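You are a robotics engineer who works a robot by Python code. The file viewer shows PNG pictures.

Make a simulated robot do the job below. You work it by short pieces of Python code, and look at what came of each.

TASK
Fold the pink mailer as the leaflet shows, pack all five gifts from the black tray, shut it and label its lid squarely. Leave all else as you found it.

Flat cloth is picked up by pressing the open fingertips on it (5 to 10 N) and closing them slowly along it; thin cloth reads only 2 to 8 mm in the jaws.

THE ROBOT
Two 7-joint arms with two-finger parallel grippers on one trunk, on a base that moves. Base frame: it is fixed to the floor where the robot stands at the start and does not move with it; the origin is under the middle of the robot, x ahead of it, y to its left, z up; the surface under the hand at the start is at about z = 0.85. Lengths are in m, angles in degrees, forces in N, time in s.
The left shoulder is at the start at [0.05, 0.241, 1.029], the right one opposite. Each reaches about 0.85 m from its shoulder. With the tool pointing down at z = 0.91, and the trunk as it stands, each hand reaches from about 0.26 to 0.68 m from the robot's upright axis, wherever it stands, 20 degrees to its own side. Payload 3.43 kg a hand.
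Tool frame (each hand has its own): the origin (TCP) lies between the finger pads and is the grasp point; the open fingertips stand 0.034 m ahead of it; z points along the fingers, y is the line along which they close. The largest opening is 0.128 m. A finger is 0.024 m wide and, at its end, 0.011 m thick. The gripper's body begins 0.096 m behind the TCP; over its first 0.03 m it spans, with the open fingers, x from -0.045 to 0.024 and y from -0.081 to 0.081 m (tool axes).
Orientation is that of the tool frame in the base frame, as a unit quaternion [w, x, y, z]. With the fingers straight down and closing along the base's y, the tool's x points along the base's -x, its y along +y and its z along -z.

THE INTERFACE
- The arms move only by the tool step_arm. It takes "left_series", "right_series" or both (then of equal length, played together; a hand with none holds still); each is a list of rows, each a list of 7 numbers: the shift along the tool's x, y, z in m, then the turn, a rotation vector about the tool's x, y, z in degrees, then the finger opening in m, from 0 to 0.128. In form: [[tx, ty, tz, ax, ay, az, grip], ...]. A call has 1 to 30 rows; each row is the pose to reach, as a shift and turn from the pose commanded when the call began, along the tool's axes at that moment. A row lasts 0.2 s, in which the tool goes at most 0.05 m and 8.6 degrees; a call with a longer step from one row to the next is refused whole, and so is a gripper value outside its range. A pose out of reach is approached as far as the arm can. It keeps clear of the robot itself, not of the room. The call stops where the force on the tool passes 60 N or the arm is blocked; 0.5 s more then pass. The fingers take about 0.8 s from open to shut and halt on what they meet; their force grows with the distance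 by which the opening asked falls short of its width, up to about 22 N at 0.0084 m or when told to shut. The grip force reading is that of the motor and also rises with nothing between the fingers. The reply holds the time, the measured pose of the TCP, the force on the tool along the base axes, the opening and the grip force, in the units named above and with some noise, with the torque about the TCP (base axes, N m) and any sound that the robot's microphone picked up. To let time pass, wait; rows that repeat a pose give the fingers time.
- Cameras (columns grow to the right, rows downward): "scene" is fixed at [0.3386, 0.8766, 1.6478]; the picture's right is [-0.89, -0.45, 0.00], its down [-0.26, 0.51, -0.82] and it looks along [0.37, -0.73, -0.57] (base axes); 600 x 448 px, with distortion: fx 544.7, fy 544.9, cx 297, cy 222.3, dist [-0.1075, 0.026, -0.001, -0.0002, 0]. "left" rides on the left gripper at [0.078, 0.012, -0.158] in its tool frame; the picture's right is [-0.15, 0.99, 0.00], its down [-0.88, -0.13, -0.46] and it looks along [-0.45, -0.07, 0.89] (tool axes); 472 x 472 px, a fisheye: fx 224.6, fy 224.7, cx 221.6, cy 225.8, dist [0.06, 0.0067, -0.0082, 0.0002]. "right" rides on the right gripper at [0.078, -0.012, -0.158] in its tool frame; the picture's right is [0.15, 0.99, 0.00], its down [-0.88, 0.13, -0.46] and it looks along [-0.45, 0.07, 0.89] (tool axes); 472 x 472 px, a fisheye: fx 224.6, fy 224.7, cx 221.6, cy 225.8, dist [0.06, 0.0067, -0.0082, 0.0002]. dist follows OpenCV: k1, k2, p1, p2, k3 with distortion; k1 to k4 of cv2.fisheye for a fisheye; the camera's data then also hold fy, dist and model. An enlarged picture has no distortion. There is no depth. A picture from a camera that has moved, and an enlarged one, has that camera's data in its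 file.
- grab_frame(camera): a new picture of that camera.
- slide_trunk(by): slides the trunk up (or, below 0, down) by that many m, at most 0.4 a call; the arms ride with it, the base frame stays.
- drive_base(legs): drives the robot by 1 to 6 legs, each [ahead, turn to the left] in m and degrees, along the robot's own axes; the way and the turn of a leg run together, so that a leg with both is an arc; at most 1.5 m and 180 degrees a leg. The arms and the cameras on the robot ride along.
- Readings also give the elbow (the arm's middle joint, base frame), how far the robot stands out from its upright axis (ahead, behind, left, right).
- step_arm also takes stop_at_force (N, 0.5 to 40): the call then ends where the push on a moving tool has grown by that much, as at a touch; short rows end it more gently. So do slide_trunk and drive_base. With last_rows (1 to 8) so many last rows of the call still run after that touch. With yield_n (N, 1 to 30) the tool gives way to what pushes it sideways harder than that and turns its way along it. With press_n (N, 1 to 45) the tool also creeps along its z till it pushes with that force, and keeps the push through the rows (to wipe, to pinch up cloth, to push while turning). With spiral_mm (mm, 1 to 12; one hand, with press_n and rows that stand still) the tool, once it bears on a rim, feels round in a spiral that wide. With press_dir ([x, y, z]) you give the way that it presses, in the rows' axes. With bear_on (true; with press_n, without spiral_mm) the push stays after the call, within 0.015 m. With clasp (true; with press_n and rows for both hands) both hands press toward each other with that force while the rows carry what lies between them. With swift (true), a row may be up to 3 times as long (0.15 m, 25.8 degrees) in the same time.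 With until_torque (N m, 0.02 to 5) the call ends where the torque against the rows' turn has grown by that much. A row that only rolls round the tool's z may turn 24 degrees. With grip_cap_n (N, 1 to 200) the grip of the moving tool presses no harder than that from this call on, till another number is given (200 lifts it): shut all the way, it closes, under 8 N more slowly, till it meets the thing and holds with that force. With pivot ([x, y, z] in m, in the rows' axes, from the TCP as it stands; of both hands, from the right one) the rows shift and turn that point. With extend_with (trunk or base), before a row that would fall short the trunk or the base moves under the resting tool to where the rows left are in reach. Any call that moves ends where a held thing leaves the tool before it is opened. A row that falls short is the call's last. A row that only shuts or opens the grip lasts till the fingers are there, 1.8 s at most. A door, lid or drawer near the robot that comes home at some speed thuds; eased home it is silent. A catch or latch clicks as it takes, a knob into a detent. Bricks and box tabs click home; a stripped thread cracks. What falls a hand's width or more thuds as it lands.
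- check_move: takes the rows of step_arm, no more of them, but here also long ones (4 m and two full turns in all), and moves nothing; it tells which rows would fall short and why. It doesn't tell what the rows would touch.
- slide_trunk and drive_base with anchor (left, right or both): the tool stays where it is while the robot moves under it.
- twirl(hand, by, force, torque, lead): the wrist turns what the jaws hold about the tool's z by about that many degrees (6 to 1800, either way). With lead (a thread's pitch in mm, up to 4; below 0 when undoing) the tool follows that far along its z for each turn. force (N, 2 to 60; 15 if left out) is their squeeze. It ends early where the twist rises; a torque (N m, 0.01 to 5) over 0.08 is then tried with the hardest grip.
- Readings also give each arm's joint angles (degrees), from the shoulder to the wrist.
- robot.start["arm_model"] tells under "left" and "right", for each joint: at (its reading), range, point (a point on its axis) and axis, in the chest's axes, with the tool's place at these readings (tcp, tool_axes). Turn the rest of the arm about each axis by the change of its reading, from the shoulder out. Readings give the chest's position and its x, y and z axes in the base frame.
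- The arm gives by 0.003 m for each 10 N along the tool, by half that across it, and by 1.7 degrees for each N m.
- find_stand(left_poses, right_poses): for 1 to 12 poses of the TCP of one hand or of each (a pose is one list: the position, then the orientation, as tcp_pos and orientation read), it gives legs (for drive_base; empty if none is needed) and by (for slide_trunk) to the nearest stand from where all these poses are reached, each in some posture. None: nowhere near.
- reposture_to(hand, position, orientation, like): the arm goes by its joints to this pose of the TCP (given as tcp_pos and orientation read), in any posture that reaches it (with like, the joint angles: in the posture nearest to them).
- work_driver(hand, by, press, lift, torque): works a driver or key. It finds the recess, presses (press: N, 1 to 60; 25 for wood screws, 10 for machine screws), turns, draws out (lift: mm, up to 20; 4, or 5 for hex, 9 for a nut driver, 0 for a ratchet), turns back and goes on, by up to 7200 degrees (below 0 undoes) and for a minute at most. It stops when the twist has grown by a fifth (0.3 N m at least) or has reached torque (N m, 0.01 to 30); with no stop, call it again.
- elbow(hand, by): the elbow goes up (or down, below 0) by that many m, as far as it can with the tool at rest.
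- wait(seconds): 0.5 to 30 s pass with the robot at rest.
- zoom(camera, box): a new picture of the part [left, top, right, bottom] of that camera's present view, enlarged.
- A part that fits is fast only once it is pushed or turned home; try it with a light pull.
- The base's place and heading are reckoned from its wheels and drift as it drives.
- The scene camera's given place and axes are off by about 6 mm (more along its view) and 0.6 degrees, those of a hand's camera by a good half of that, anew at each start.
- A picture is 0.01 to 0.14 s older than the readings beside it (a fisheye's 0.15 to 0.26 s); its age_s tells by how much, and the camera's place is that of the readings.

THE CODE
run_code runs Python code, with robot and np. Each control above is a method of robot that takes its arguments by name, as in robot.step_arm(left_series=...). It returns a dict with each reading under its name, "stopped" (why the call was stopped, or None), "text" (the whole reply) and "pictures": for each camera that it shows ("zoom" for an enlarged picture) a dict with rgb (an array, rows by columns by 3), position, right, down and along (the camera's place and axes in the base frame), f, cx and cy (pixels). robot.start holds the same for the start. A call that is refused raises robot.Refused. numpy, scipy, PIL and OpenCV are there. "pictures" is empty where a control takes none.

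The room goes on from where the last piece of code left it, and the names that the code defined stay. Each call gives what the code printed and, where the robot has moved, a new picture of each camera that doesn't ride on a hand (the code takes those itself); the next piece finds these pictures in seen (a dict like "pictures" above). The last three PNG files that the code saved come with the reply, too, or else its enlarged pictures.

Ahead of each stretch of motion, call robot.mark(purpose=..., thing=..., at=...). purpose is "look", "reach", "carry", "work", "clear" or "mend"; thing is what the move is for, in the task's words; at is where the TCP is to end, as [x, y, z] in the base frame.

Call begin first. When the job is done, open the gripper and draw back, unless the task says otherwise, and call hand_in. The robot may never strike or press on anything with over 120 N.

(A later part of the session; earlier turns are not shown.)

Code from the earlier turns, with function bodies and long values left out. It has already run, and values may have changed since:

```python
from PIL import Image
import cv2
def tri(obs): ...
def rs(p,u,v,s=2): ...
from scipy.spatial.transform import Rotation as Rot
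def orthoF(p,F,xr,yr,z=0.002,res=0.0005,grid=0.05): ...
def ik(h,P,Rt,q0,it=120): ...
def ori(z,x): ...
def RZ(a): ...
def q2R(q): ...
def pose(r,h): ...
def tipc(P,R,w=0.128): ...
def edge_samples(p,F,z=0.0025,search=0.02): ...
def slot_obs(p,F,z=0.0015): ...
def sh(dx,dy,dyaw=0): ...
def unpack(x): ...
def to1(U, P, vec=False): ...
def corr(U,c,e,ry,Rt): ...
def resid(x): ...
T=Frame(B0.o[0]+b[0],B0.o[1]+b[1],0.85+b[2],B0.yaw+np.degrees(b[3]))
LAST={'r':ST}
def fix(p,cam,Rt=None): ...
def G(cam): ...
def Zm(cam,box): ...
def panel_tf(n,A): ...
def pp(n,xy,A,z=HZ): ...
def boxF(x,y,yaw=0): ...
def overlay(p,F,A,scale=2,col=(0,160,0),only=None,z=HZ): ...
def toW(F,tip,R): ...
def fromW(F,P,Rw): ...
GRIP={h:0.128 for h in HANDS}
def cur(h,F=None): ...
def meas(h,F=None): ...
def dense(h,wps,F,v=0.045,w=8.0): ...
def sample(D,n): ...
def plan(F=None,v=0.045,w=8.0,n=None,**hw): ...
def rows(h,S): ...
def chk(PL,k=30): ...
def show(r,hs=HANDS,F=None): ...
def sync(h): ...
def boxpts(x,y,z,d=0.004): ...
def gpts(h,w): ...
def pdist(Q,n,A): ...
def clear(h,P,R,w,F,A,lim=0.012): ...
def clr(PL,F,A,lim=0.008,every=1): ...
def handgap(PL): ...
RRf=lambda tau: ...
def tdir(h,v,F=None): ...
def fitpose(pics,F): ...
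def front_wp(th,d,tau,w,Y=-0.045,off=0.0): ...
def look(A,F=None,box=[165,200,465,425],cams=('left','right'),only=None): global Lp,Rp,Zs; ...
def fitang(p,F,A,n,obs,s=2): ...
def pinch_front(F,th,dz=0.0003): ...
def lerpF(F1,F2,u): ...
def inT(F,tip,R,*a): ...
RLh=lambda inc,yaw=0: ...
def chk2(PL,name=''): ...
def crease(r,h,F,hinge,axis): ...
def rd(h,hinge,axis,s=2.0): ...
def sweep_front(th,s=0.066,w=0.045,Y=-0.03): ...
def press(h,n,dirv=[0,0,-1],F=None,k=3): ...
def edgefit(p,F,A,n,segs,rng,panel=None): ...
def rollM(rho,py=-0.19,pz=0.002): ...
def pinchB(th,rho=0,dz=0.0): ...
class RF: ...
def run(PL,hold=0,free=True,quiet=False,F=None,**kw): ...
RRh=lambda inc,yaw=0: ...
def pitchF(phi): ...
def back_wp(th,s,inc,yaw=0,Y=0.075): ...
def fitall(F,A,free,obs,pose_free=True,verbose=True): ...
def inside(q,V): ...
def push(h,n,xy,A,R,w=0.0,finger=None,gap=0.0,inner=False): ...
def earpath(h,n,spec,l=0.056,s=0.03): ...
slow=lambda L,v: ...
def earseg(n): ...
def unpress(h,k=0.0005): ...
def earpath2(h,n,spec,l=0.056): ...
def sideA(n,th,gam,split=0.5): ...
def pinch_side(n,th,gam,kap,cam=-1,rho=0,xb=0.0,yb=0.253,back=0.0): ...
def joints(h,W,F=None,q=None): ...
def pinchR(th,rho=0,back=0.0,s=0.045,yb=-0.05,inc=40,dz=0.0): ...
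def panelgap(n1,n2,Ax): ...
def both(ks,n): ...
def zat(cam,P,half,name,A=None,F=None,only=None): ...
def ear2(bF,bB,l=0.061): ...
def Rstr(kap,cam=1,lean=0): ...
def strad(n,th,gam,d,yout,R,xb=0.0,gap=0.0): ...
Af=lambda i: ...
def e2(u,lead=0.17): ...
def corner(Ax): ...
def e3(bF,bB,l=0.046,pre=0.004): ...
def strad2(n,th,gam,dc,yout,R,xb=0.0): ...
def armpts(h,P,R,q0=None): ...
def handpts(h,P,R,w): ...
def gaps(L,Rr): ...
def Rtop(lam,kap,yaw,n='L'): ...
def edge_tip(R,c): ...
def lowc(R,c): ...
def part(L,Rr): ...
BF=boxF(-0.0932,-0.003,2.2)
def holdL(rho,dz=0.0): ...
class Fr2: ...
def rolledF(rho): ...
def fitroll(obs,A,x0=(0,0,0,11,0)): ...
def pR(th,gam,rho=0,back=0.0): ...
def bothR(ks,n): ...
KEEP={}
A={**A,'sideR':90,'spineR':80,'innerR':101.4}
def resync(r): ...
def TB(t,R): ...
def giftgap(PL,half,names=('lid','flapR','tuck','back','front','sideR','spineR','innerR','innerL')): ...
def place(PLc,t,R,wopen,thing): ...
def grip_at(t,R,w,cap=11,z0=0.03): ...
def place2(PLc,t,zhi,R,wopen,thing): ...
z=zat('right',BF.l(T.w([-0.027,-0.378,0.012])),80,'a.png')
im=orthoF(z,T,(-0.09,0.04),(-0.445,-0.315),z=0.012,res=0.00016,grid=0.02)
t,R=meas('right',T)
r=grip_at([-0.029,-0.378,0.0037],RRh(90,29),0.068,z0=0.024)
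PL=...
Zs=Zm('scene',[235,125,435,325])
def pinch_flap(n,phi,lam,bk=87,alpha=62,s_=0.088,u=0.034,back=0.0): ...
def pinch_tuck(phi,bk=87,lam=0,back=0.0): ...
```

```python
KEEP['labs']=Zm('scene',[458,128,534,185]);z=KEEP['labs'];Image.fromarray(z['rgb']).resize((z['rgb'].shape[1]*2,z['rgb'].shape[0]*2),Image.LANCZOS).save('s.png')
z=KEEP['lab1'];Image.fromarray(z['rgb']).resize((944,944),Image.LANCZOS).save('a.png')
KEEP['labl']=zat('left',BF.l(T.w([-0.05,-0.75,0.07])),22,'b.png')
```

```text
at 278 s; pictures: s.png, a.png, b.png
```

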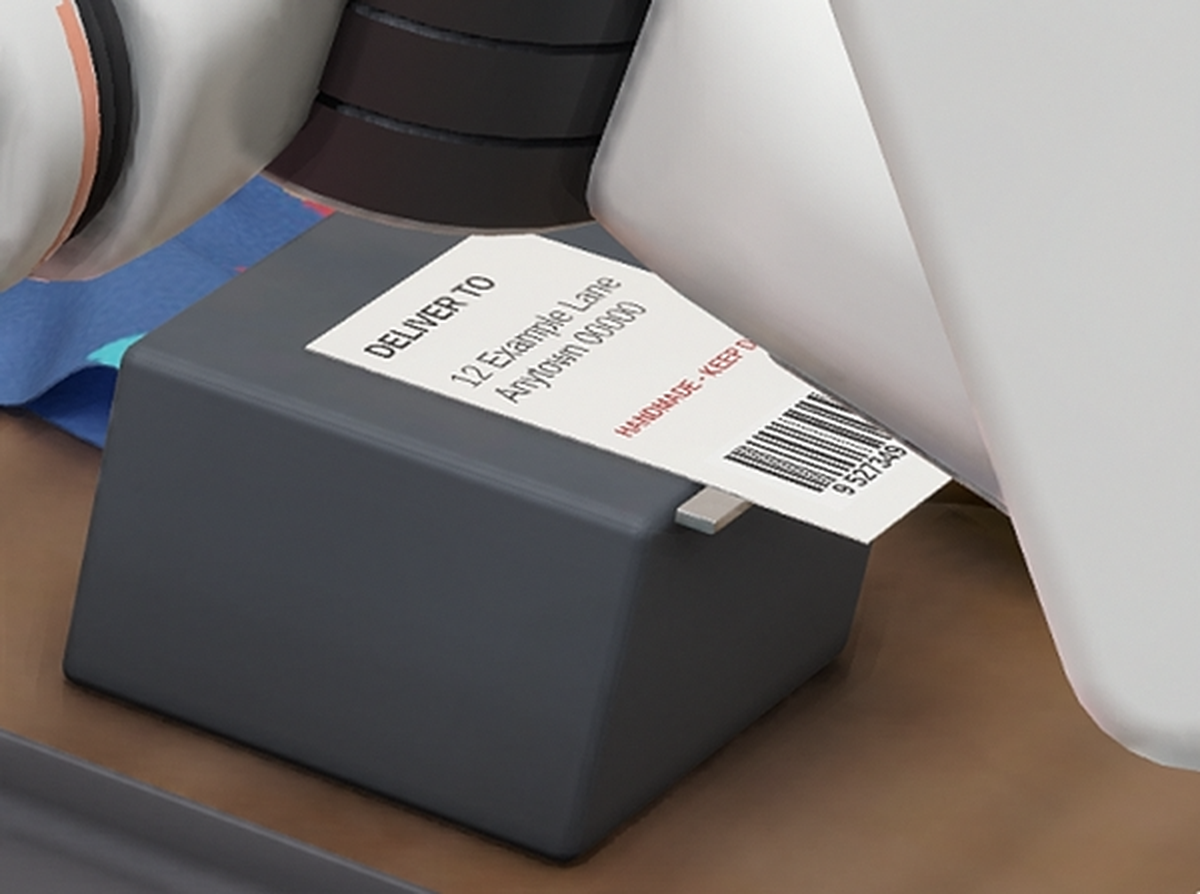

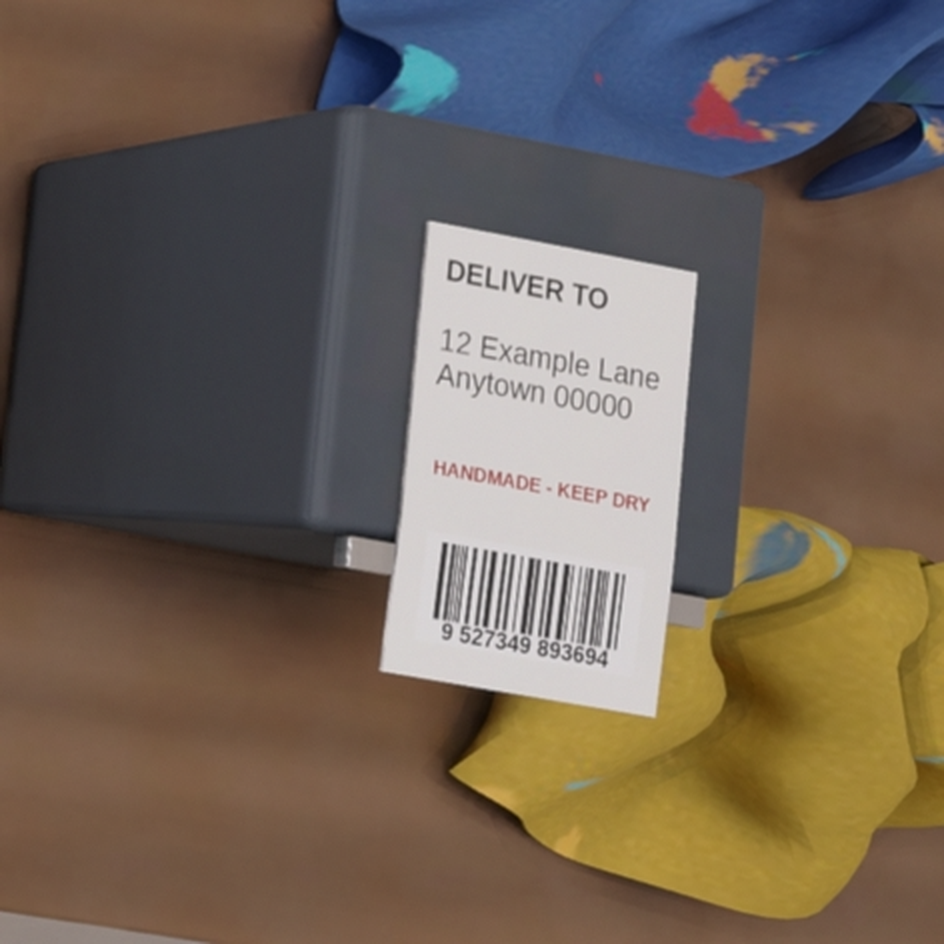

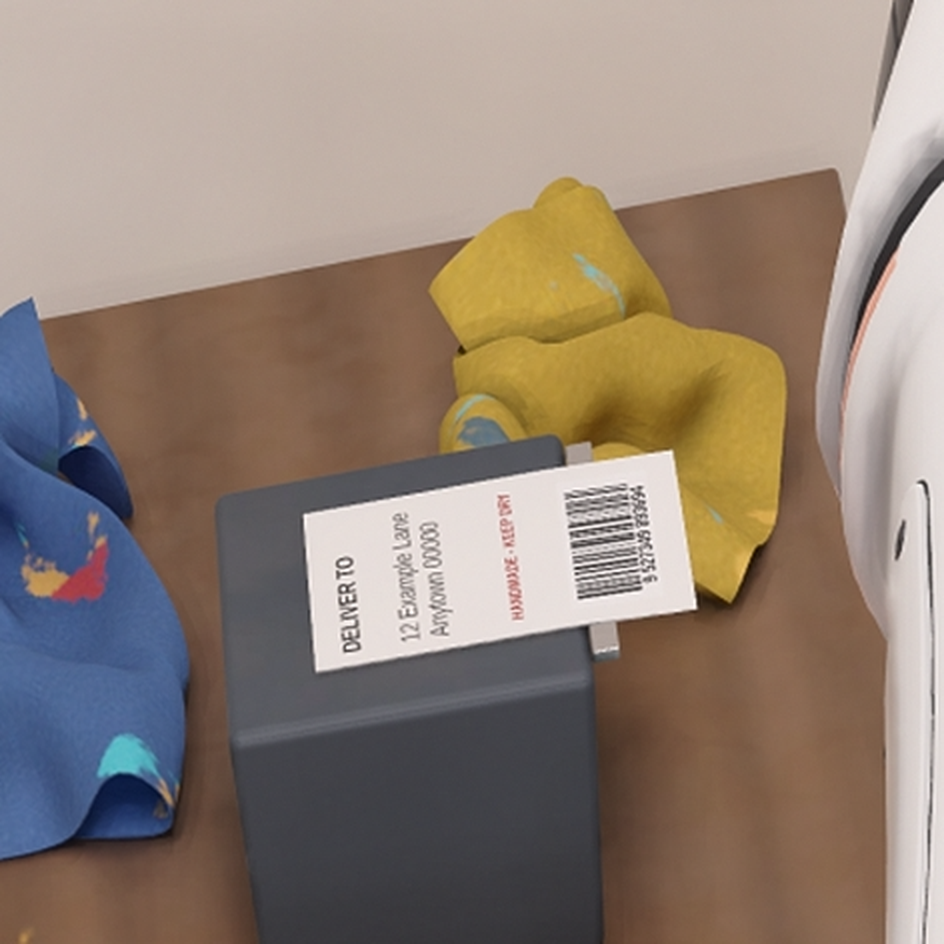

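```python
s_,a,b,l2=KEEP['labs'],KEEP['lab1'],KEEP['labl'],KEEP['lab2']
pts={'BL':[(s_,306,346),(a,428,221),(b,316,672)],'BR':[(a,697,273),(b,304,515),(l2,600,60)],'FL':[(s_,868,543),(a,380,670),(b,696,609)],'FR':[(a,656,717),(b,672,451)],
'barFL':[(s_,713,523),(a,345,567),(b,620,649)],'barBL':[(s_,677,510),(a,348,536),(b,595,653)],'barFR':[(a,702,628),(b,590,443)],'cloth tip':[(a,450,771),(b,730,603)],'disp foot FL':[(s_,575,861),(a,0,510)],'disp foot BL':[(s_,64,678),(a,36,168)],'cloth spot':[(a,572,838),(b,762,517)],'cloth hi':[(a,778,550),(b,480,432),(l2,602,232)]}
LP={}
for k,o in pts.items():
    P,e=tri([rs(*x) for x in o]);LP[k]=T.l(P);print(k,np.round(LP[k],4),np.round(np.array(e)*1000,1))
```

```text
BL [ 0.0027 -0.6971  0.0713] [0.6 3.  3.5]
BR [ 0.0029 -0.7697  0.0735] [3.4 4.2 2.1]
FL [-0.1115 -0.6971  0.0701] [0.8 3.  3.5]
FR [-0.1125 -0.7919  0.0609] [3.5 3.5]
barFL [-0.0876 -0.6834  0.0709] [0.7 3.  3.5]
barBL [-0.0801 -0.6841  0.0707] [0.7 3.  3.5]
barFR [-0.0876 -0.795   0.0651] [3.6 3.6]
cloth tip [-0.139  -0.8768 -0.0255] [3.2 3.2]
disp foot FL [-0.0781 -0.6812 -0.0034] [0.8 0.8]
disp foot BL [ 0.0333 -0.6875 -0.0088] [0.7 0.7]
cloth spot [-0.155  -0.9246 -0.0265] [4. 4.]
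cloth hi [-0.0564 -0.8799  0.032 ] [3.5 3.2 0.6]
at 278 s; pictures: none, as the robot has not moved
```

```python
def Rlab(pitch,cam=-1,yaw=0):
    p=np.radians(pitch);return RZ(yaw)@ori([np.cos(p),0,-np.sin(p)],[0,cam,0])
LW=[pinch_tuck(0,back=0.07)]+[pinch_tuck(x) for x in (0,30,60,90,110,55)]
LF=lambda n:[pinch_flap(n,0,0,back=0.06),pinch_flap(n,0,0),pinch_flap(n,50,0),pinch_flap(n,95,0),pinch_flap(n,95,25,90),pinch_flap(n,95,50,90),pinch_flap(n,95,50,90,back=0.05)]
RL_=[TB([-0.125,-0.733,0.071],Rlab(0)),TB([-0.093,-0.733,0.071],Rlab(0)),(np.array([-0.035,0,0.097]),Rlab(8)),(np.array([-0.07,0,0.10]),Rlab(8))]
def test(h,W,dx,dz,q0):
    r=LAST['r'];c=np.array(r['chest position'])+T.R@[dx,0,dz];Rc=np.array(r['chest axes']).T;q=np.array(q0,float);o=[]
    for w_ in W:
        P,R=toW(BF,w_[0],w_[1]);q,e,a,pts=ik(h,Rc.T@(P-c),Rc.T@R,q);o.append('%d/%d/%d%s'%(q[3],q[4],q[5],'!' if e>0.001 or a>0.5 else ''))
    return ' '.join(o)
ql=LAST['r']['left_joint angles'];qr=LAST['r']['right_joint angles']
for dx in (-0.08,-0.10,-0.12):
    for dz in (0,0.05,0.10):
        print(dx,dz,'\n  Lt',test('left',LW,dx,dz,ql),'\n  Lf',test('left',LF('L'),dx,dz,ql),'\n  Rf',test('right',LF('R'),dx,dz,qr),'\n  Rl',test('right',RL_,dx,dz,[60,80,-80,80,-10,-40,-20]))
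```

```text
-0.08 0 
  Lt 34/-41/101 50/-44/90 90/-65/65 116/-90/39 126/-121/32 121/-111/6 113/-94/57 
  Lf 46/-52/100 57/-55/92 96/-79/79 101/-89/86 137/-127/89 144/-164/111! 144/-141/115! 
  Rf 37/-52/99 49/-54/91 90/-79/76 91/-87/83 127/-124/85 135/-155/107 142/-144/114 
  Rl 76/-101/-60 72/-103/-55 120/-62/-77 124/-68/-76
-0.08 0.05 
  Lt 46/-43/95 57/-47/85 95/-68/60 118/-96/34 125/-119/29 117/-105/-11 115/-97/52 
  Lf 53/-55/95 61/-58/88 100/-84/75 104/-96/83 137/-138/90 139/-164/111 144/-149/115! 
  Rf 46/-55/93 54/-58/86 93/-85/72 94/-94/81 127/-133/86 130/-161/110 137/-146/115 
  Rl 68/-102/-62 64/-107/-57 115/-65/-73 118/-71/-72
-0.08 0.1 
  Lt 53/-45/89 61/-50/81 97/-71/56 119/-103/29 121/-116/22 112/-108/-23 116/-62/4 
  Lf 58/-58/90 64/-62/84 102/-90/71 107/-103/81 136/-149/90 132/-164/114! 140/-164/115! 
  Rf 52/-58/88 56/-62/82 96/-91/69 97/-100/79 126/-142/87 124/-164/110 131/-148/115 
  Rl 58/-103/-65 54/-107/-60 108/-68/-70 112/-74/-70
-0.1 0 
  Lt 7/-49/111 39/-45/93 85/-64/65 112/-89/39 122/-119/29 117/-108/2 108/-93/56 
  Lf 33/-53/103 47/-55/94 91/-79/78 96/-90/85 133/-128/87 142/-164/105 144/-152/115! 
  Rf 17/-57/105 37/-56/94 84/-79/76 86/-88/83 123/-125/84 132/-157/104 139/-148/111 
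  Rl 74/-103/-56 70/-107/-51 118/-58/-78 122/-65/-77
-0.1 0.05 
  Lt 34/-43/98 48/-46/87 89/-67/61 114/-94/34 120/-118/26 113/-104/-14 111/-82/30 
  Lf 43/-55/97 53/-58/89 95/-84/74 100/-96/82 134/-139/87 137/-164/107! 144/-154/115! 
  Rf 34/-56/97 43/-58/89 88/-84/72 90/-94/80 124/-134/84 128/-163/106 135/-155/114 
  Rl 66/-104/-59 62/-109/-54 113/-62/-73 117/-68/-73
-0.1 0.1 
  Lt 43/-45/92 53/-49/83 92/-70/56 114/-100/29 117/-115/19 108/-108/-25 112/-84/20 
  Lf 49/-57/92 55/-61/85 97/-89/70 102/-103/80 132/-149/88 130/-164/109! 137/-164/115! 
  Rf 41/-59/91 47/-62/85 90/-90/69 92/-100/78 123/-142/85 122/-164/105 129/-158/115 
  Rl 56/-105/-62 51/-109/-58 107/-65/-70 110/-71/-69
-0.12 0 
  Lt 14/-51/108! 22/-47/99 79/-64/66 107/-87/39 118/-118/26 113/-104/-3 104/-92/55 
  Lf 7/-64/110! 35/-57/97 85/-79/78 91/-91/85 129/-129/85 139/-164/100 144/-159/112! 
  Rf 14/-65/106! 13/-62/101 78/-79/76 80/-89/83 120/-126/82 129/-160/101 137/-152/108 
  Rl 71/-107/-52 67/-113/-47 116/-55/-78 120/-61/-78
-0.12 0.05 
  Lt 7/-52/107! 35/-48/92 84/-67/62 109/-92/34 116/-116/23 109/-105/-17 106/-80/31 
  Lf 29/-56/100 42/-58/92 89/-84/74 95/-96/82 130/-139/85 134/-164/102! 142/-164/114 
  Rf 6/-66/104! 28/-61/93 82/-84/72 84/-94/80 120/-134/82 125/-164/102 133/-158/111 
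  Rl 63/-107/-56 59/-112/-51 111/-58/-74 115/-64/-73
-0.12 0.1 
  Lt 29/-46/97 42/-49/86 86/-69/57 109/-96/29 113/-112/16 103/-108/-26 107/-83/25 
  Lf 37/-58/94 45/-61/87 91/-89/70 97/-103/79 128/-148/85 127/-164/105! 135/-164/115! 
  Rf 24/-61/96 33/-62/88 85/-89/68 87/-100/77 119/-143/83 119/-164/101 127/-164/112 
  Rl 53/-107/-60 47/-110/-57 105/-62/-70 109/-68/-69
at 278 s; pictures: none, as the robot has not moved
```

```python
FP=dict(alpha=65,s_=0.093,u=0.034)
for lam in (36,40,44):
  LF=lambda n:[pinch_flap(n,0,0,back=0.055,**FP),pinch_flap(n,0,0,**FP),pinch_flap(n,50,0,**FP),pinch_flap(n,95,0,**FP),pinch_flap(n,95,20,90,**FP),pinch_flap(n,95,lam,90,**FP),pinch_flap(n,95,lam,90,back=0.052,**FP)]
  for dx,dz in ((-0.09,0),(-0.10,0.03)):
    print(lam,dx,dz,'\n  Lf',test('left',LF('L'),dx,dz,ql),'\n  Rf',test('right',LF('R'),dx,dz,qr))
lam=40
for phi in (45,55):
  for w_ in LF('L')[2:]:
    pass
Ax={**A,'back':90,'lid':40,'flapL':95,'flapR':95}
for phi in (45,55): print(phi,clear('left',*toW(BF,*pinch_flap('L',95,40,90,**FP)),0.0025,BF,{**Ax,'tuck':phi},0.025),clear('left',*toW(BF,*pinch_flap('L',95,40,90,back=0.052,**FP)),0.02,BF,{**Ax,'tuck':phi},0.025))
def w7(t,R): P,Rw=toW(BF,t,R);q=Rot.from_matrix(Rw).as_quat();return [*map(float,P),float(q[3]),*map(float,q[:3])]
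lam=40
fs=robot.find_stand(left_poses=[w7(*x) for x in [LW[0],LW[1],LW[4],LW[5]]+LF('L')],right_poses=[w7(*x) for x in LF('R')+RL_]);print(fs['text'])
```

```text
36 -0.09 0 
  Lf 40/-54/102 51/-56/94 90/-77/81 94/-86/86 128/-114/85 142/-142/94 144/-125/93! 
  Rf 27/-55/103 41/-56/94 83/-76/78 84/-84/84 118/-112/81 132/-136/90 138/-126/93
36 -0.1 0.03 
  Lf 40/-56/100 50/-58/93 90/-80/79 94/-90/85 127/-120/84 140/-149/93 144/-135/95! 
  Rf 27/-57/101 39/-58/92 83/-79/76 84/-88/82 118/-118/81 130/-142/91 137/-133/94
40 -0.09 0 
  Lf 40/-54/102 51/-56/94 90/-77/81 94/-86/86 128/-114/85 144/-149/97! 144/-130/96! 
  Rf 27/-55/103 41/-56/94 83/-76/78 84/-84/84 118/-112/81 134/-142/94 141/-131/97
40 -0.1 0.03 
  Lf 40/-56/100 50/-58/93 90/-80/79 94/-90/85 127/-120/84 141/-157/97 144/-141/100! 
  Rf 27/-57/101 39/-58/92 83/-79/76 84/-88/82 118/-118/81 131/-148/94 139/-139/98
44 -0.09 0 
  Lf 40/-54/102 51/-56/94 90/-77/81 94/-86/86 128/-114/85 144/-155/100! 144/-136/102! 
  Rf 27/-55/103 41/-56/94 83/-76/78 84/-84/84 118/-112/81 135/-147/97 142/-136/102
44 -0.1 0.03 
  Lf 40/-56/100 50/-58/93 90/-80/79 94/-90/85 127/-120/84 142/-163/100 144/-147/106! 
  Rf 27/-57/101 39/-58/92 83/-79/76 84/-88/82 118/-118/81 132/-153/97 140/-143/103
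45 ['body-tuck 14', 'f+-lid 21', 'f+-tuck 12', 'f+-flapL -0', 'f--lid 22', 'f--tuck 16', 'f--flapL -0'] ['f+-tuck 14', 'f+-flapL 14', 'f--tuck 22', 'f--flapL 14']
55 ['body-tuck 20', 'f+-lid 21', 'f+-tuck 0', 'f+-flapL -0', 'f--lid 22', 'f--tuck 7', 'f--flapL -0'] ['f+-tuck 2', 'f+-flapL 14', 'f--tuck 14', 'f--flapL 14']
legs: None
by: None
at 278 s; pictures: scene
```

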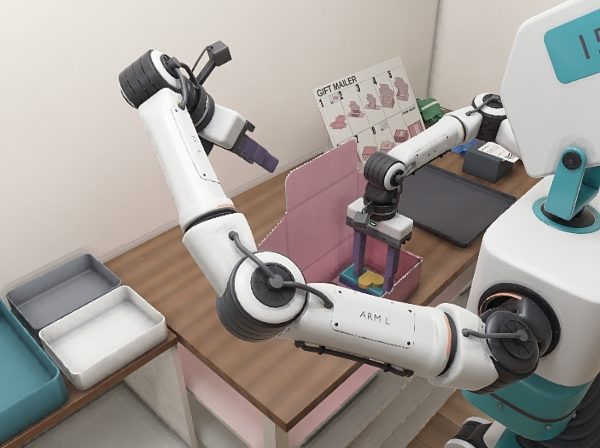

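```python
def pinch_tuck(phi,bk=87,lam=0,back=0.0,inc=32):
    Ax={'back':bk,'lid':lam,'tuck':phi};Rp_,t=panel_tf('tuck',Ax);i=np.radians(inc)
    R=Rp_@ori([-np.sin(i),-np.cos(i),0],[1,0,0]);return pp('tuck',[0.3135+0.029,0.058],Ax)[0]-back*R[:,2],R
LW=[pinch_tuck(0,back=0.075)]+[pinch_tuck(x) for x in (0,30,60,90,110,80,50)]+[pinch_tuck(50,back=0.075)]
joints('left',LW)
FP=dict(alpha=60,s_=0.088,u=0.034)
for n,h,q in (('L','left',ql),('R','right',qr)):
    print(h,test(h,[pinch_flap(n,0,0,back=0.06,**FP)]+[pinch_flap(n,x,0,**FP) for x in (0,30,60,95)],0,0,q))
    for dx in (-0.17,-0.20):
        print(dx,test(h,[pinch_flap(n,95,0,**FP),pinch_flap(n,95,20,90,**FP),pinch_flap(n,95,42,90,**FP),pinch_flap(n,95,42,90,back=0.056,**FP)],dx,0,q))
for dx in (-0.17,-0.20): print(test('right',RL_,dx,0,[60,80,-80,80,-10,-40,-20]))
Ax={**A,'back':90,'lid':42,'flapL':95,'flapR':95}
for phi in (45,55): print(phi,clear('left',*toW(BF,*pinch_flap('L',95,42,90,**FP)),0.0025,BF,{**Ax,'tuck':phi},0.025),clear('left',*toW(BF,*pinch_flap('L',95,42,90,back=0.056,**FP)),0.02,BF,{**Ax,'tuck':phi},0.025))
```

```text
q [105  55 -79  75 -36  86 -54] err 0.000 0.0 elbow [-0.26  0.43  0.32] wrist [-0.    0.35  0.45]
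  q [ 97  52 -75  84 -41  76 -50] err 0.000 0.0 elbow [-0.25  0.42  0.3 ] wrist [-0.    0.29  0.41]
  q [ 88  64 -65 107 -54  57 -62] err 0.000 0.0 elbow [-0.3   0.46  0.27] wrist [-0.09  0.28  0.39]
  q [ 73  76 -58 125 -66  33 -80] err 0.000 0.0 elbow [-0.36  0.49  0.25] wrist [-0.16  0.28  0.33]
  q [  20   69  -17  132  -76   20 -113] err 0.000 0.0 elbow [-0.4   0.48  0.17] wrist [-0.18  0.28  0.24]
  q [   6   27    6  128  -85   48 -145] err 0.000 0.0 elbow [-0.41  0.34 -0.  ] wrist [-0.18  0.28  0.18]
  q [ 21  54  -5 131 -89  44 -92] err 0.000 0.0 elbow [-0.37  0.44  0.1 ] wrist [-0.18  0.28  0.27]
  q [ 54  62 -29 120 -75  55 -66] err 0.000 0.0 elbow [-0.32  0.46  0.19] wrist [-0.14  0.28  0.35]
  q [ 47  77 -19 120 -55  56 -77] err 0.000 0.0 elbow [-0.39  0.49  0.23] wrist [-0.17  0.34  0.38]
left 76/-51/95 84/-55/88 106/-69/79 120/-83/80 119/-87/88
-0.17 80/-93/82 115/-125/79 130/-164/89 140/-158/98
-0.2 70/-94/81 108/-126/76 124/-164/84 134/-160/93
right 73/-50/90 80/-55/83 102/-71/75 113/-85/76 110/-86/84
-0.17 68/-92/80 106/-123/76 121/-157/87 130/-150/95
-0.2 58/-92/80 99/-123/73 115/-158/83 125/-153/91
64/-116/-44 58/-119/-42 110/-45/-79 115/-52/-78
58/-119/-42 51/-120/-42 105/-39/-80 111/-47/-78
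45 ['body-tuck 17', 'f+-lid 21', 'f+-tuck 25', 'f+-flapL -0', 'f--lid 22', 'f--flapL 0'] ['f+-flapL 12', 'f--flapL 12']
55 ['body-tuck 17', 'f+-lid 21', 'f+-tuck 12', 'f+-flapL -0', 'f--lid 22', 'f--tuck 16', 'f--flapL 0'] ['f+-tuck 13', 'f+-flapL 12', 'f--tuck 22', 'f--flapL 12']
at 278 s; pictures: none, as the robot has not moved
```

```python
S0=G('scene');Image.fromarray(S0['rgb']).save('a.png')
Zs=Zm('scene',[235,125,435,325]);Image.fromarray(overlay(Zs,BF,A)).save('s.png')
print([k for k in KEEP])
Lp=G('left');Image.fromarray(overlay(Lp,BF,A)).save('l.png')
```

```text
['tray1', 'lab1', 'r1', 'tray2', 'trays', 'lockR', 'tray3', 'tray3z', 'tray4', 'lab2', 'labs', 'labl']
at 278 s; pictures: a.png, s.png, l.png
```

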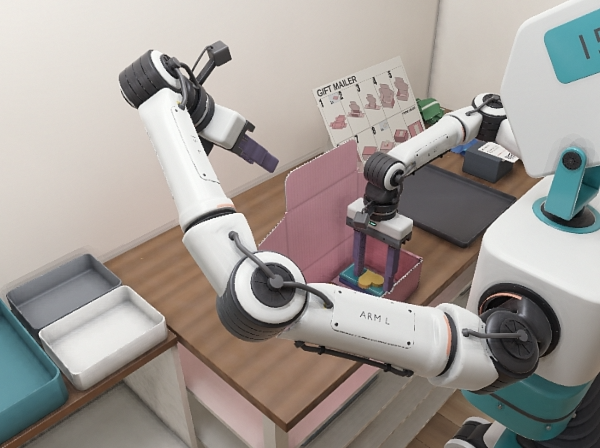

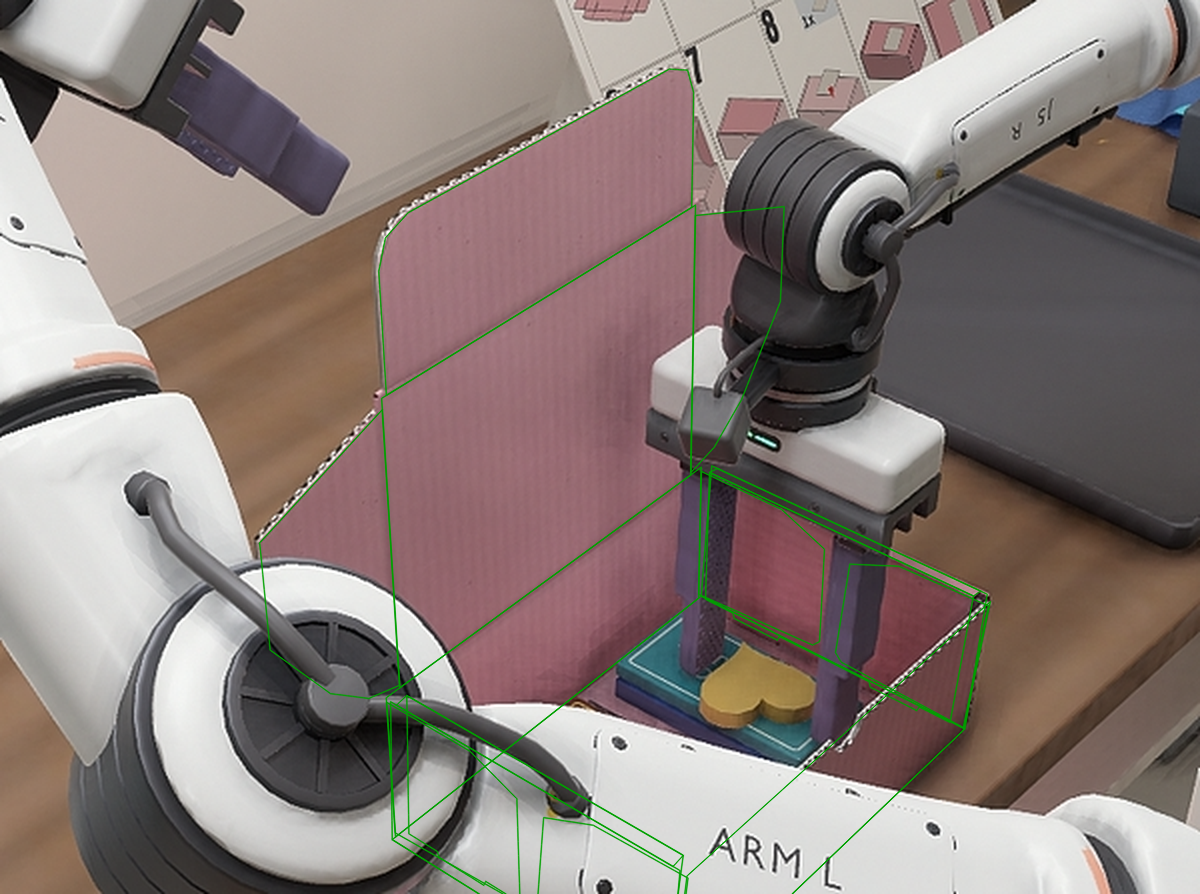

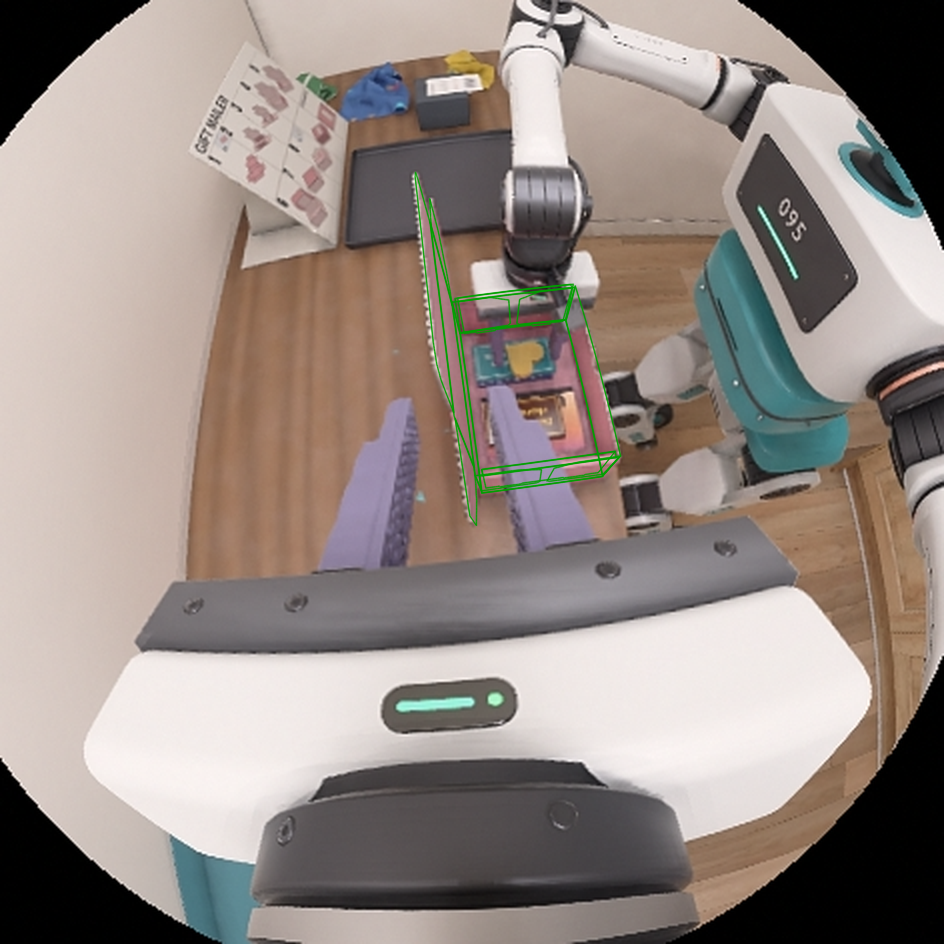

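```python
np.set_printoptions(precision=4,suppress=True,linewidth=160)
bk=86.7
print('cur R',cur('right',BF),GRIP)
print('cur L',cur('left',BF))
for b in (0.06,0.0):
    print('flapR',b,pinch_flap('R',0,0,bk,back=b,**FP))
print('flapR95',pinch_flap('R',95,0,bk,**FP))
for ph in (0,50,110):
    print('tuck',ph,pinch_tuck(ph,bk))
print('tuck back',pinch_tuck(0,bk,back=0.075))
```

```text
cur R (array([-0.006, -0.052,  0.023]), array([[ 0.,  1., -0.],
       [ 1., -0.,  0.],
       [ 0., -0., -1.]])) {'left': 0.034, 'right': 0.066}
cur L (array([0.0888, 0.1681, 0.368 ]), array([[-0.0012, -1.    ,  0.0048],
       [-0.7036, -0.0026, -0.7106],
       [ 0.7106, -0.0043, -0.7036]]))
flapR 0.06 (array([ 0.0923, -0.174 ,  0.2228]), array([[ 0.0288,  0.9983, -0.0499],
       [ 0.866 ,  0.    ,  0.5   ],
       [ 0.4992, -0.0576, -0.8646]]))
flapR 0.0 (array([ 0.0893, -0.144 ,  0.171 ]), array([[ 0.0288,  0.9983, -0.0499],
       [ 0.866 ,  0.    ,  0.5   ],
       [ 0.4992, -0.0576, -0.8646]]))
flapR95 (array([ 0.0555, -0.107 ,  0.1729]), array([[ 0.8901, -0.087 ,  0.4474],
       [-0.0755, -0.9962, -0.0436],
       [ 0.4495,  0.005 , -0.8933]]))
tuck 0 (array([0.0946, 0.058 , 0.2638]), array([[ 0.0488, -0.9983, -0.0305],
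       [-0.5299,  0.    , -0.848 ],
       [ 0.8466,  0.0576, -0.529 ]]))
tuck 50 (array([0.0719, 0.058 , 0.2548]), array([[-0.6172, -0.6858,  0.3857],
       [-0.5299,  0.    , -0.848 ],
       [ 0.5816, -0.7278, -0.3634]]))
tuck 110 (array([0.0652, 0.058 , 0.2265]), array([[-0.8123,  0.2874,  0.5076],
       [-0.5299,  0.    , -0.848 ],
       [-0.2437, -0.9578,  0.1523]]))
tuck back (array([0.0969, 0.1216, 0.3035]), array([[ 0.0488, -0.9983, -0.0305],
       [-0.5299,  0.    , -0.848 ],
       [ 0.8466,  0.0576, -0.529 ]]))
at 278 s; pictures: none, as the robot has not moved
```

```python
A.update(tuck=0,flapL=0,flapR=0)
tR,RR_=pinch_flap('R',0,0,bk,back=0.062,**FP)
WR=[(np.array([-0.007,-0.052,0.045]),RRh(90,0),0.066,0.03),(np.array([-0.012,-0.06,0.115]),RRh(88,0),0.05),(np.array([0.0,-0.115,0.19]),RRh(75,0),0.034),(np.array([0.05,-0.17,0.235]),RR_,0.034),(tR+[-0.012,-0.002,0.006],RR_,0.034),(tR,RR_,0.034,0.03)]
tL,RL_=pinch_tuck(0,bk,back=0.075)
WL=[(tL,RL_,0.034)]
PL=plan(F=BF,left=WL,right=WR)
clr(PL,BF,A,0.012);chk2(PL);handgap(PL)
joints('right',WR);joints('left',WL+[pinch_tuck(p,bk) for p in (0,30,60,90,110)])
```

```text
8 ['every row is in reach']
hand gap mm [139 123 141 175 220 271 294 292]
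  q [ 106   14 -100   98  -75   82  -11] err 0.000 0.0 elbow [-0.16 -0.35  0.35] wrist [-0.1  -0.06  0.31]
  q [115  17 -98  98 -66  85 -14] err 0.000 0.0 elbow [-0.18 -0.36  0.39] wrist [-0.1  -0.07  0.38]
  q [117  35 -91 100 -59  86 -25] err 0.000 0.0 elbow [-0.22 -0.45  0.39] wrist [-0.09 -0.19  0.45]
  q [114  43 -89  84 -50  90 -44] err 0.000 0.0 elbow [-0.24 -0.49  0.37] wrist [-0.02 -0.31  0.47]
  q [113  39 -91  75 -50  91 -49] err 0.000 0.0 elbow [-0.22 -0.47  0.37] wrist [ 0.01 -0.31  0.46]
  q [112  37 -91  72 -50  91 -51] err 0.000 0.0 elbow [-0.22 -0.46  0.37] wrist [ 0.02 -0.31  0.46]
  q [105  54 -79  74 -35  86 -54] err 0.000 0.0 elbow [-0.26  0.43  0.32] wrist [-0.    0.35  0.45]
  q [ 97  52 -75  83 -41  76 -50] err 0.000 0.0 elbow [-0.25  0.42  0.3 ] wrist [-0.    0.29  0.41]
  q [ 88  64 -65 107 -54  57 -62] err 0.000 0.0 elbow [-0.3   0.46  0.27] wrist [-0.09  0.28  0.39]
  q [ 73  75 -58 125 -65  34 -80] err 0.000 0.0 elbow [-0.36  0.49  0.25] wrist [-0.16  0.28  0.33]
  q [  21   69  -18  132  -75   19 -113] err 0.000 0.0 elbow [-0.39  0.48  0.17] wrist [-0.18  0.28  0.24]
  q [   6   28    6  128  -85   48 -144] err 0.000 0.0 elbow [-0.4   0.34 -0.  ] wrist [-0.18  0.28  0.19]
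at 278 s; pictures: scene
```

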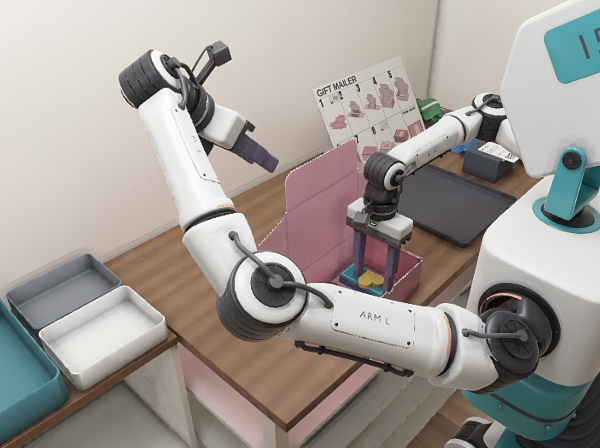

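```python
robot.mark(purpose='reach',thing="pink mailer's tuck flap and right lid flap",at=[float(x) for x in toW(BF,*pinch_tuck(0,bk))[0]])
PL=plan(F=BF,n=11,left=WL,right=WR)
clr(PL,BF,A,0.010)
r=run(PL,F=BF,grip_cap_n=200)
look(A,BF,box=[235,100,455,300])
```

```text
left tip [0.0973 0.1217 0.3031] err mm [ 0.1  0.  -0.2] 0.2deg F [ 0.7  0.2 -0.1] w 0.0343 gf 0.1 q [106  55 -82  75 -34  85 -55]
right tip [ 0.0936 -0.1763  0.2233] err mm [ 0.5 -0.5 -0.5] 0.2deg F [ 0.   0.4 -0.1] w 0.0345 gf 0.0 q [104  37 -78  73 -59  96 -47]
t 280.9 stopped: None ["left joints allow a turn about the tool's z of: [120.0, -250.0]", "right joints allow a turn about the tool's z of: [240.0, -130.0]"]
at 281 s; pictures: scene, l.png, r.png, s.png
```

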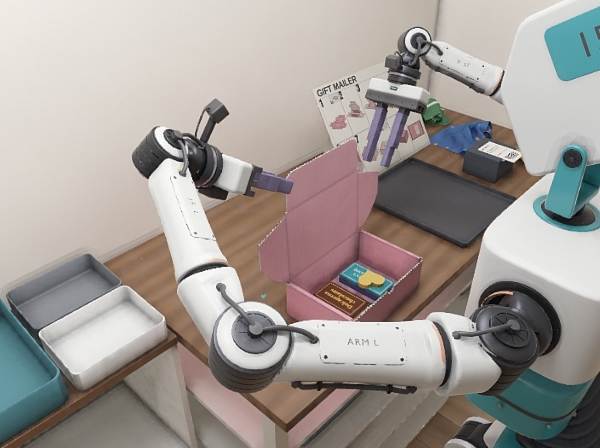

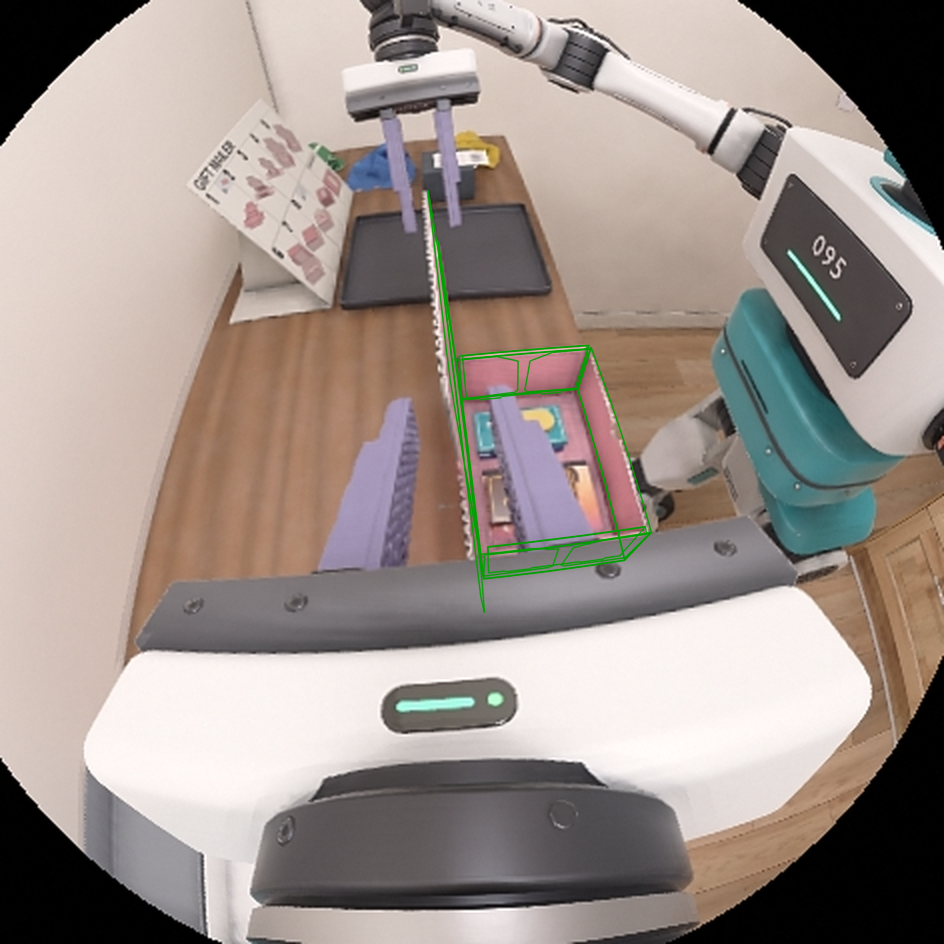

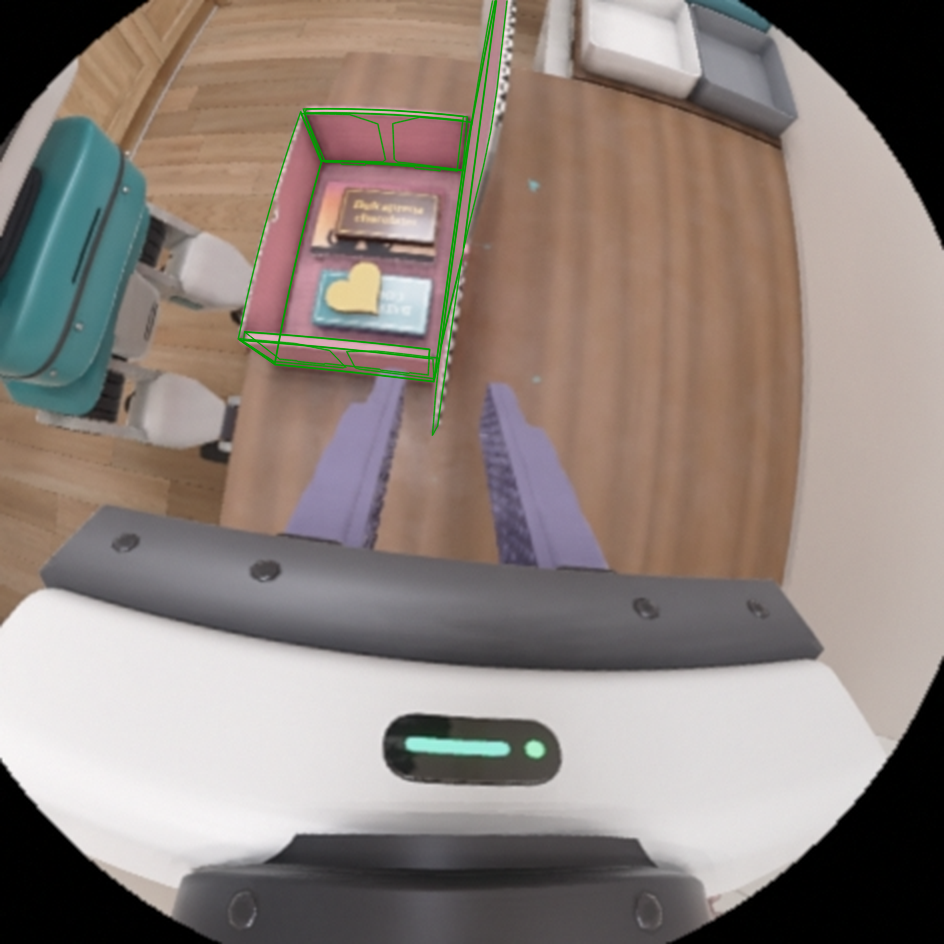

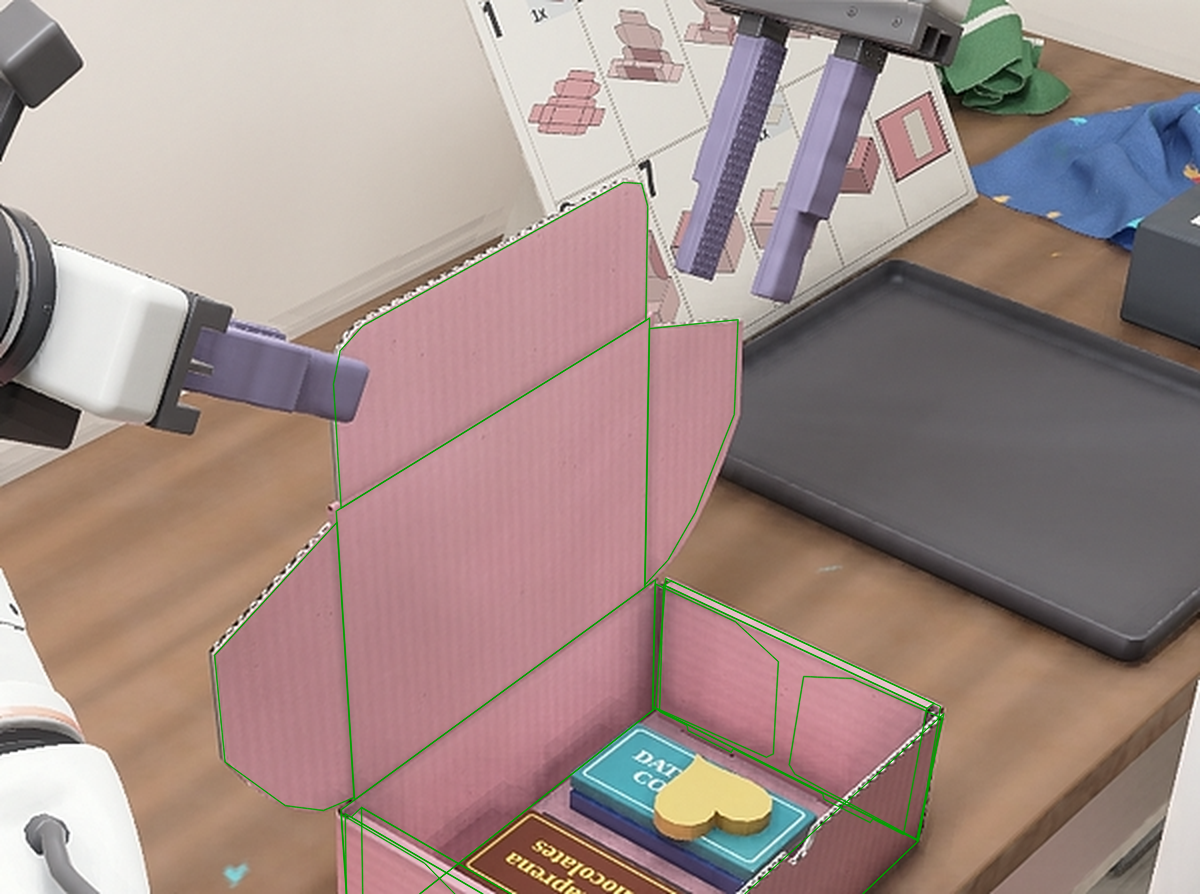

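```python
bk=86.1;A['back']=bk
WL=[(*pinch_tuck(0,bk,back=0.03),0.034),(*pinch_tuck(0,bk),0.022)]
WR=[(*pinch_flap('R',0,0,bk,back=0.03,**FP),0.034),(*pinch_flap('R',0,0,bk,**FP),0.022)]
PL=plan(F=BF,v=0.02,left=WL,right=WR)
for h in PL: PL[h]+= [(PL[h][-1][0],PL[h][-1][1],0.0)]
r=run(PL,F=BF)
look(A,BF,box=[235,100,455,300])
```

```text
left tip [0.0971 0.0574 0.2643] err mm [-0.1 -0.3  0.3] 0.3deg F [1.1 0.6 0. ] w 0.0022 gf 22.3 q [104  52 -85  83 -35  74 -54]
right tip [ 0.0914 -0.1437  0.1721] err mm [0.2 0.  0.4] 0.3deg F [-0.9 -1.   1. ] w 0.0023 gf 21.9 q [101  36 -82  78 -60  88 -45]
t 282.8 stopped: None ["left joints allow a turn about the tool's z of: [130.0, -250.0]", "right joints allow a turn about the tool's z of: [240.0, -130.0]"]
at 283 s; pictures: scene, l.png, r.png, s.png
```

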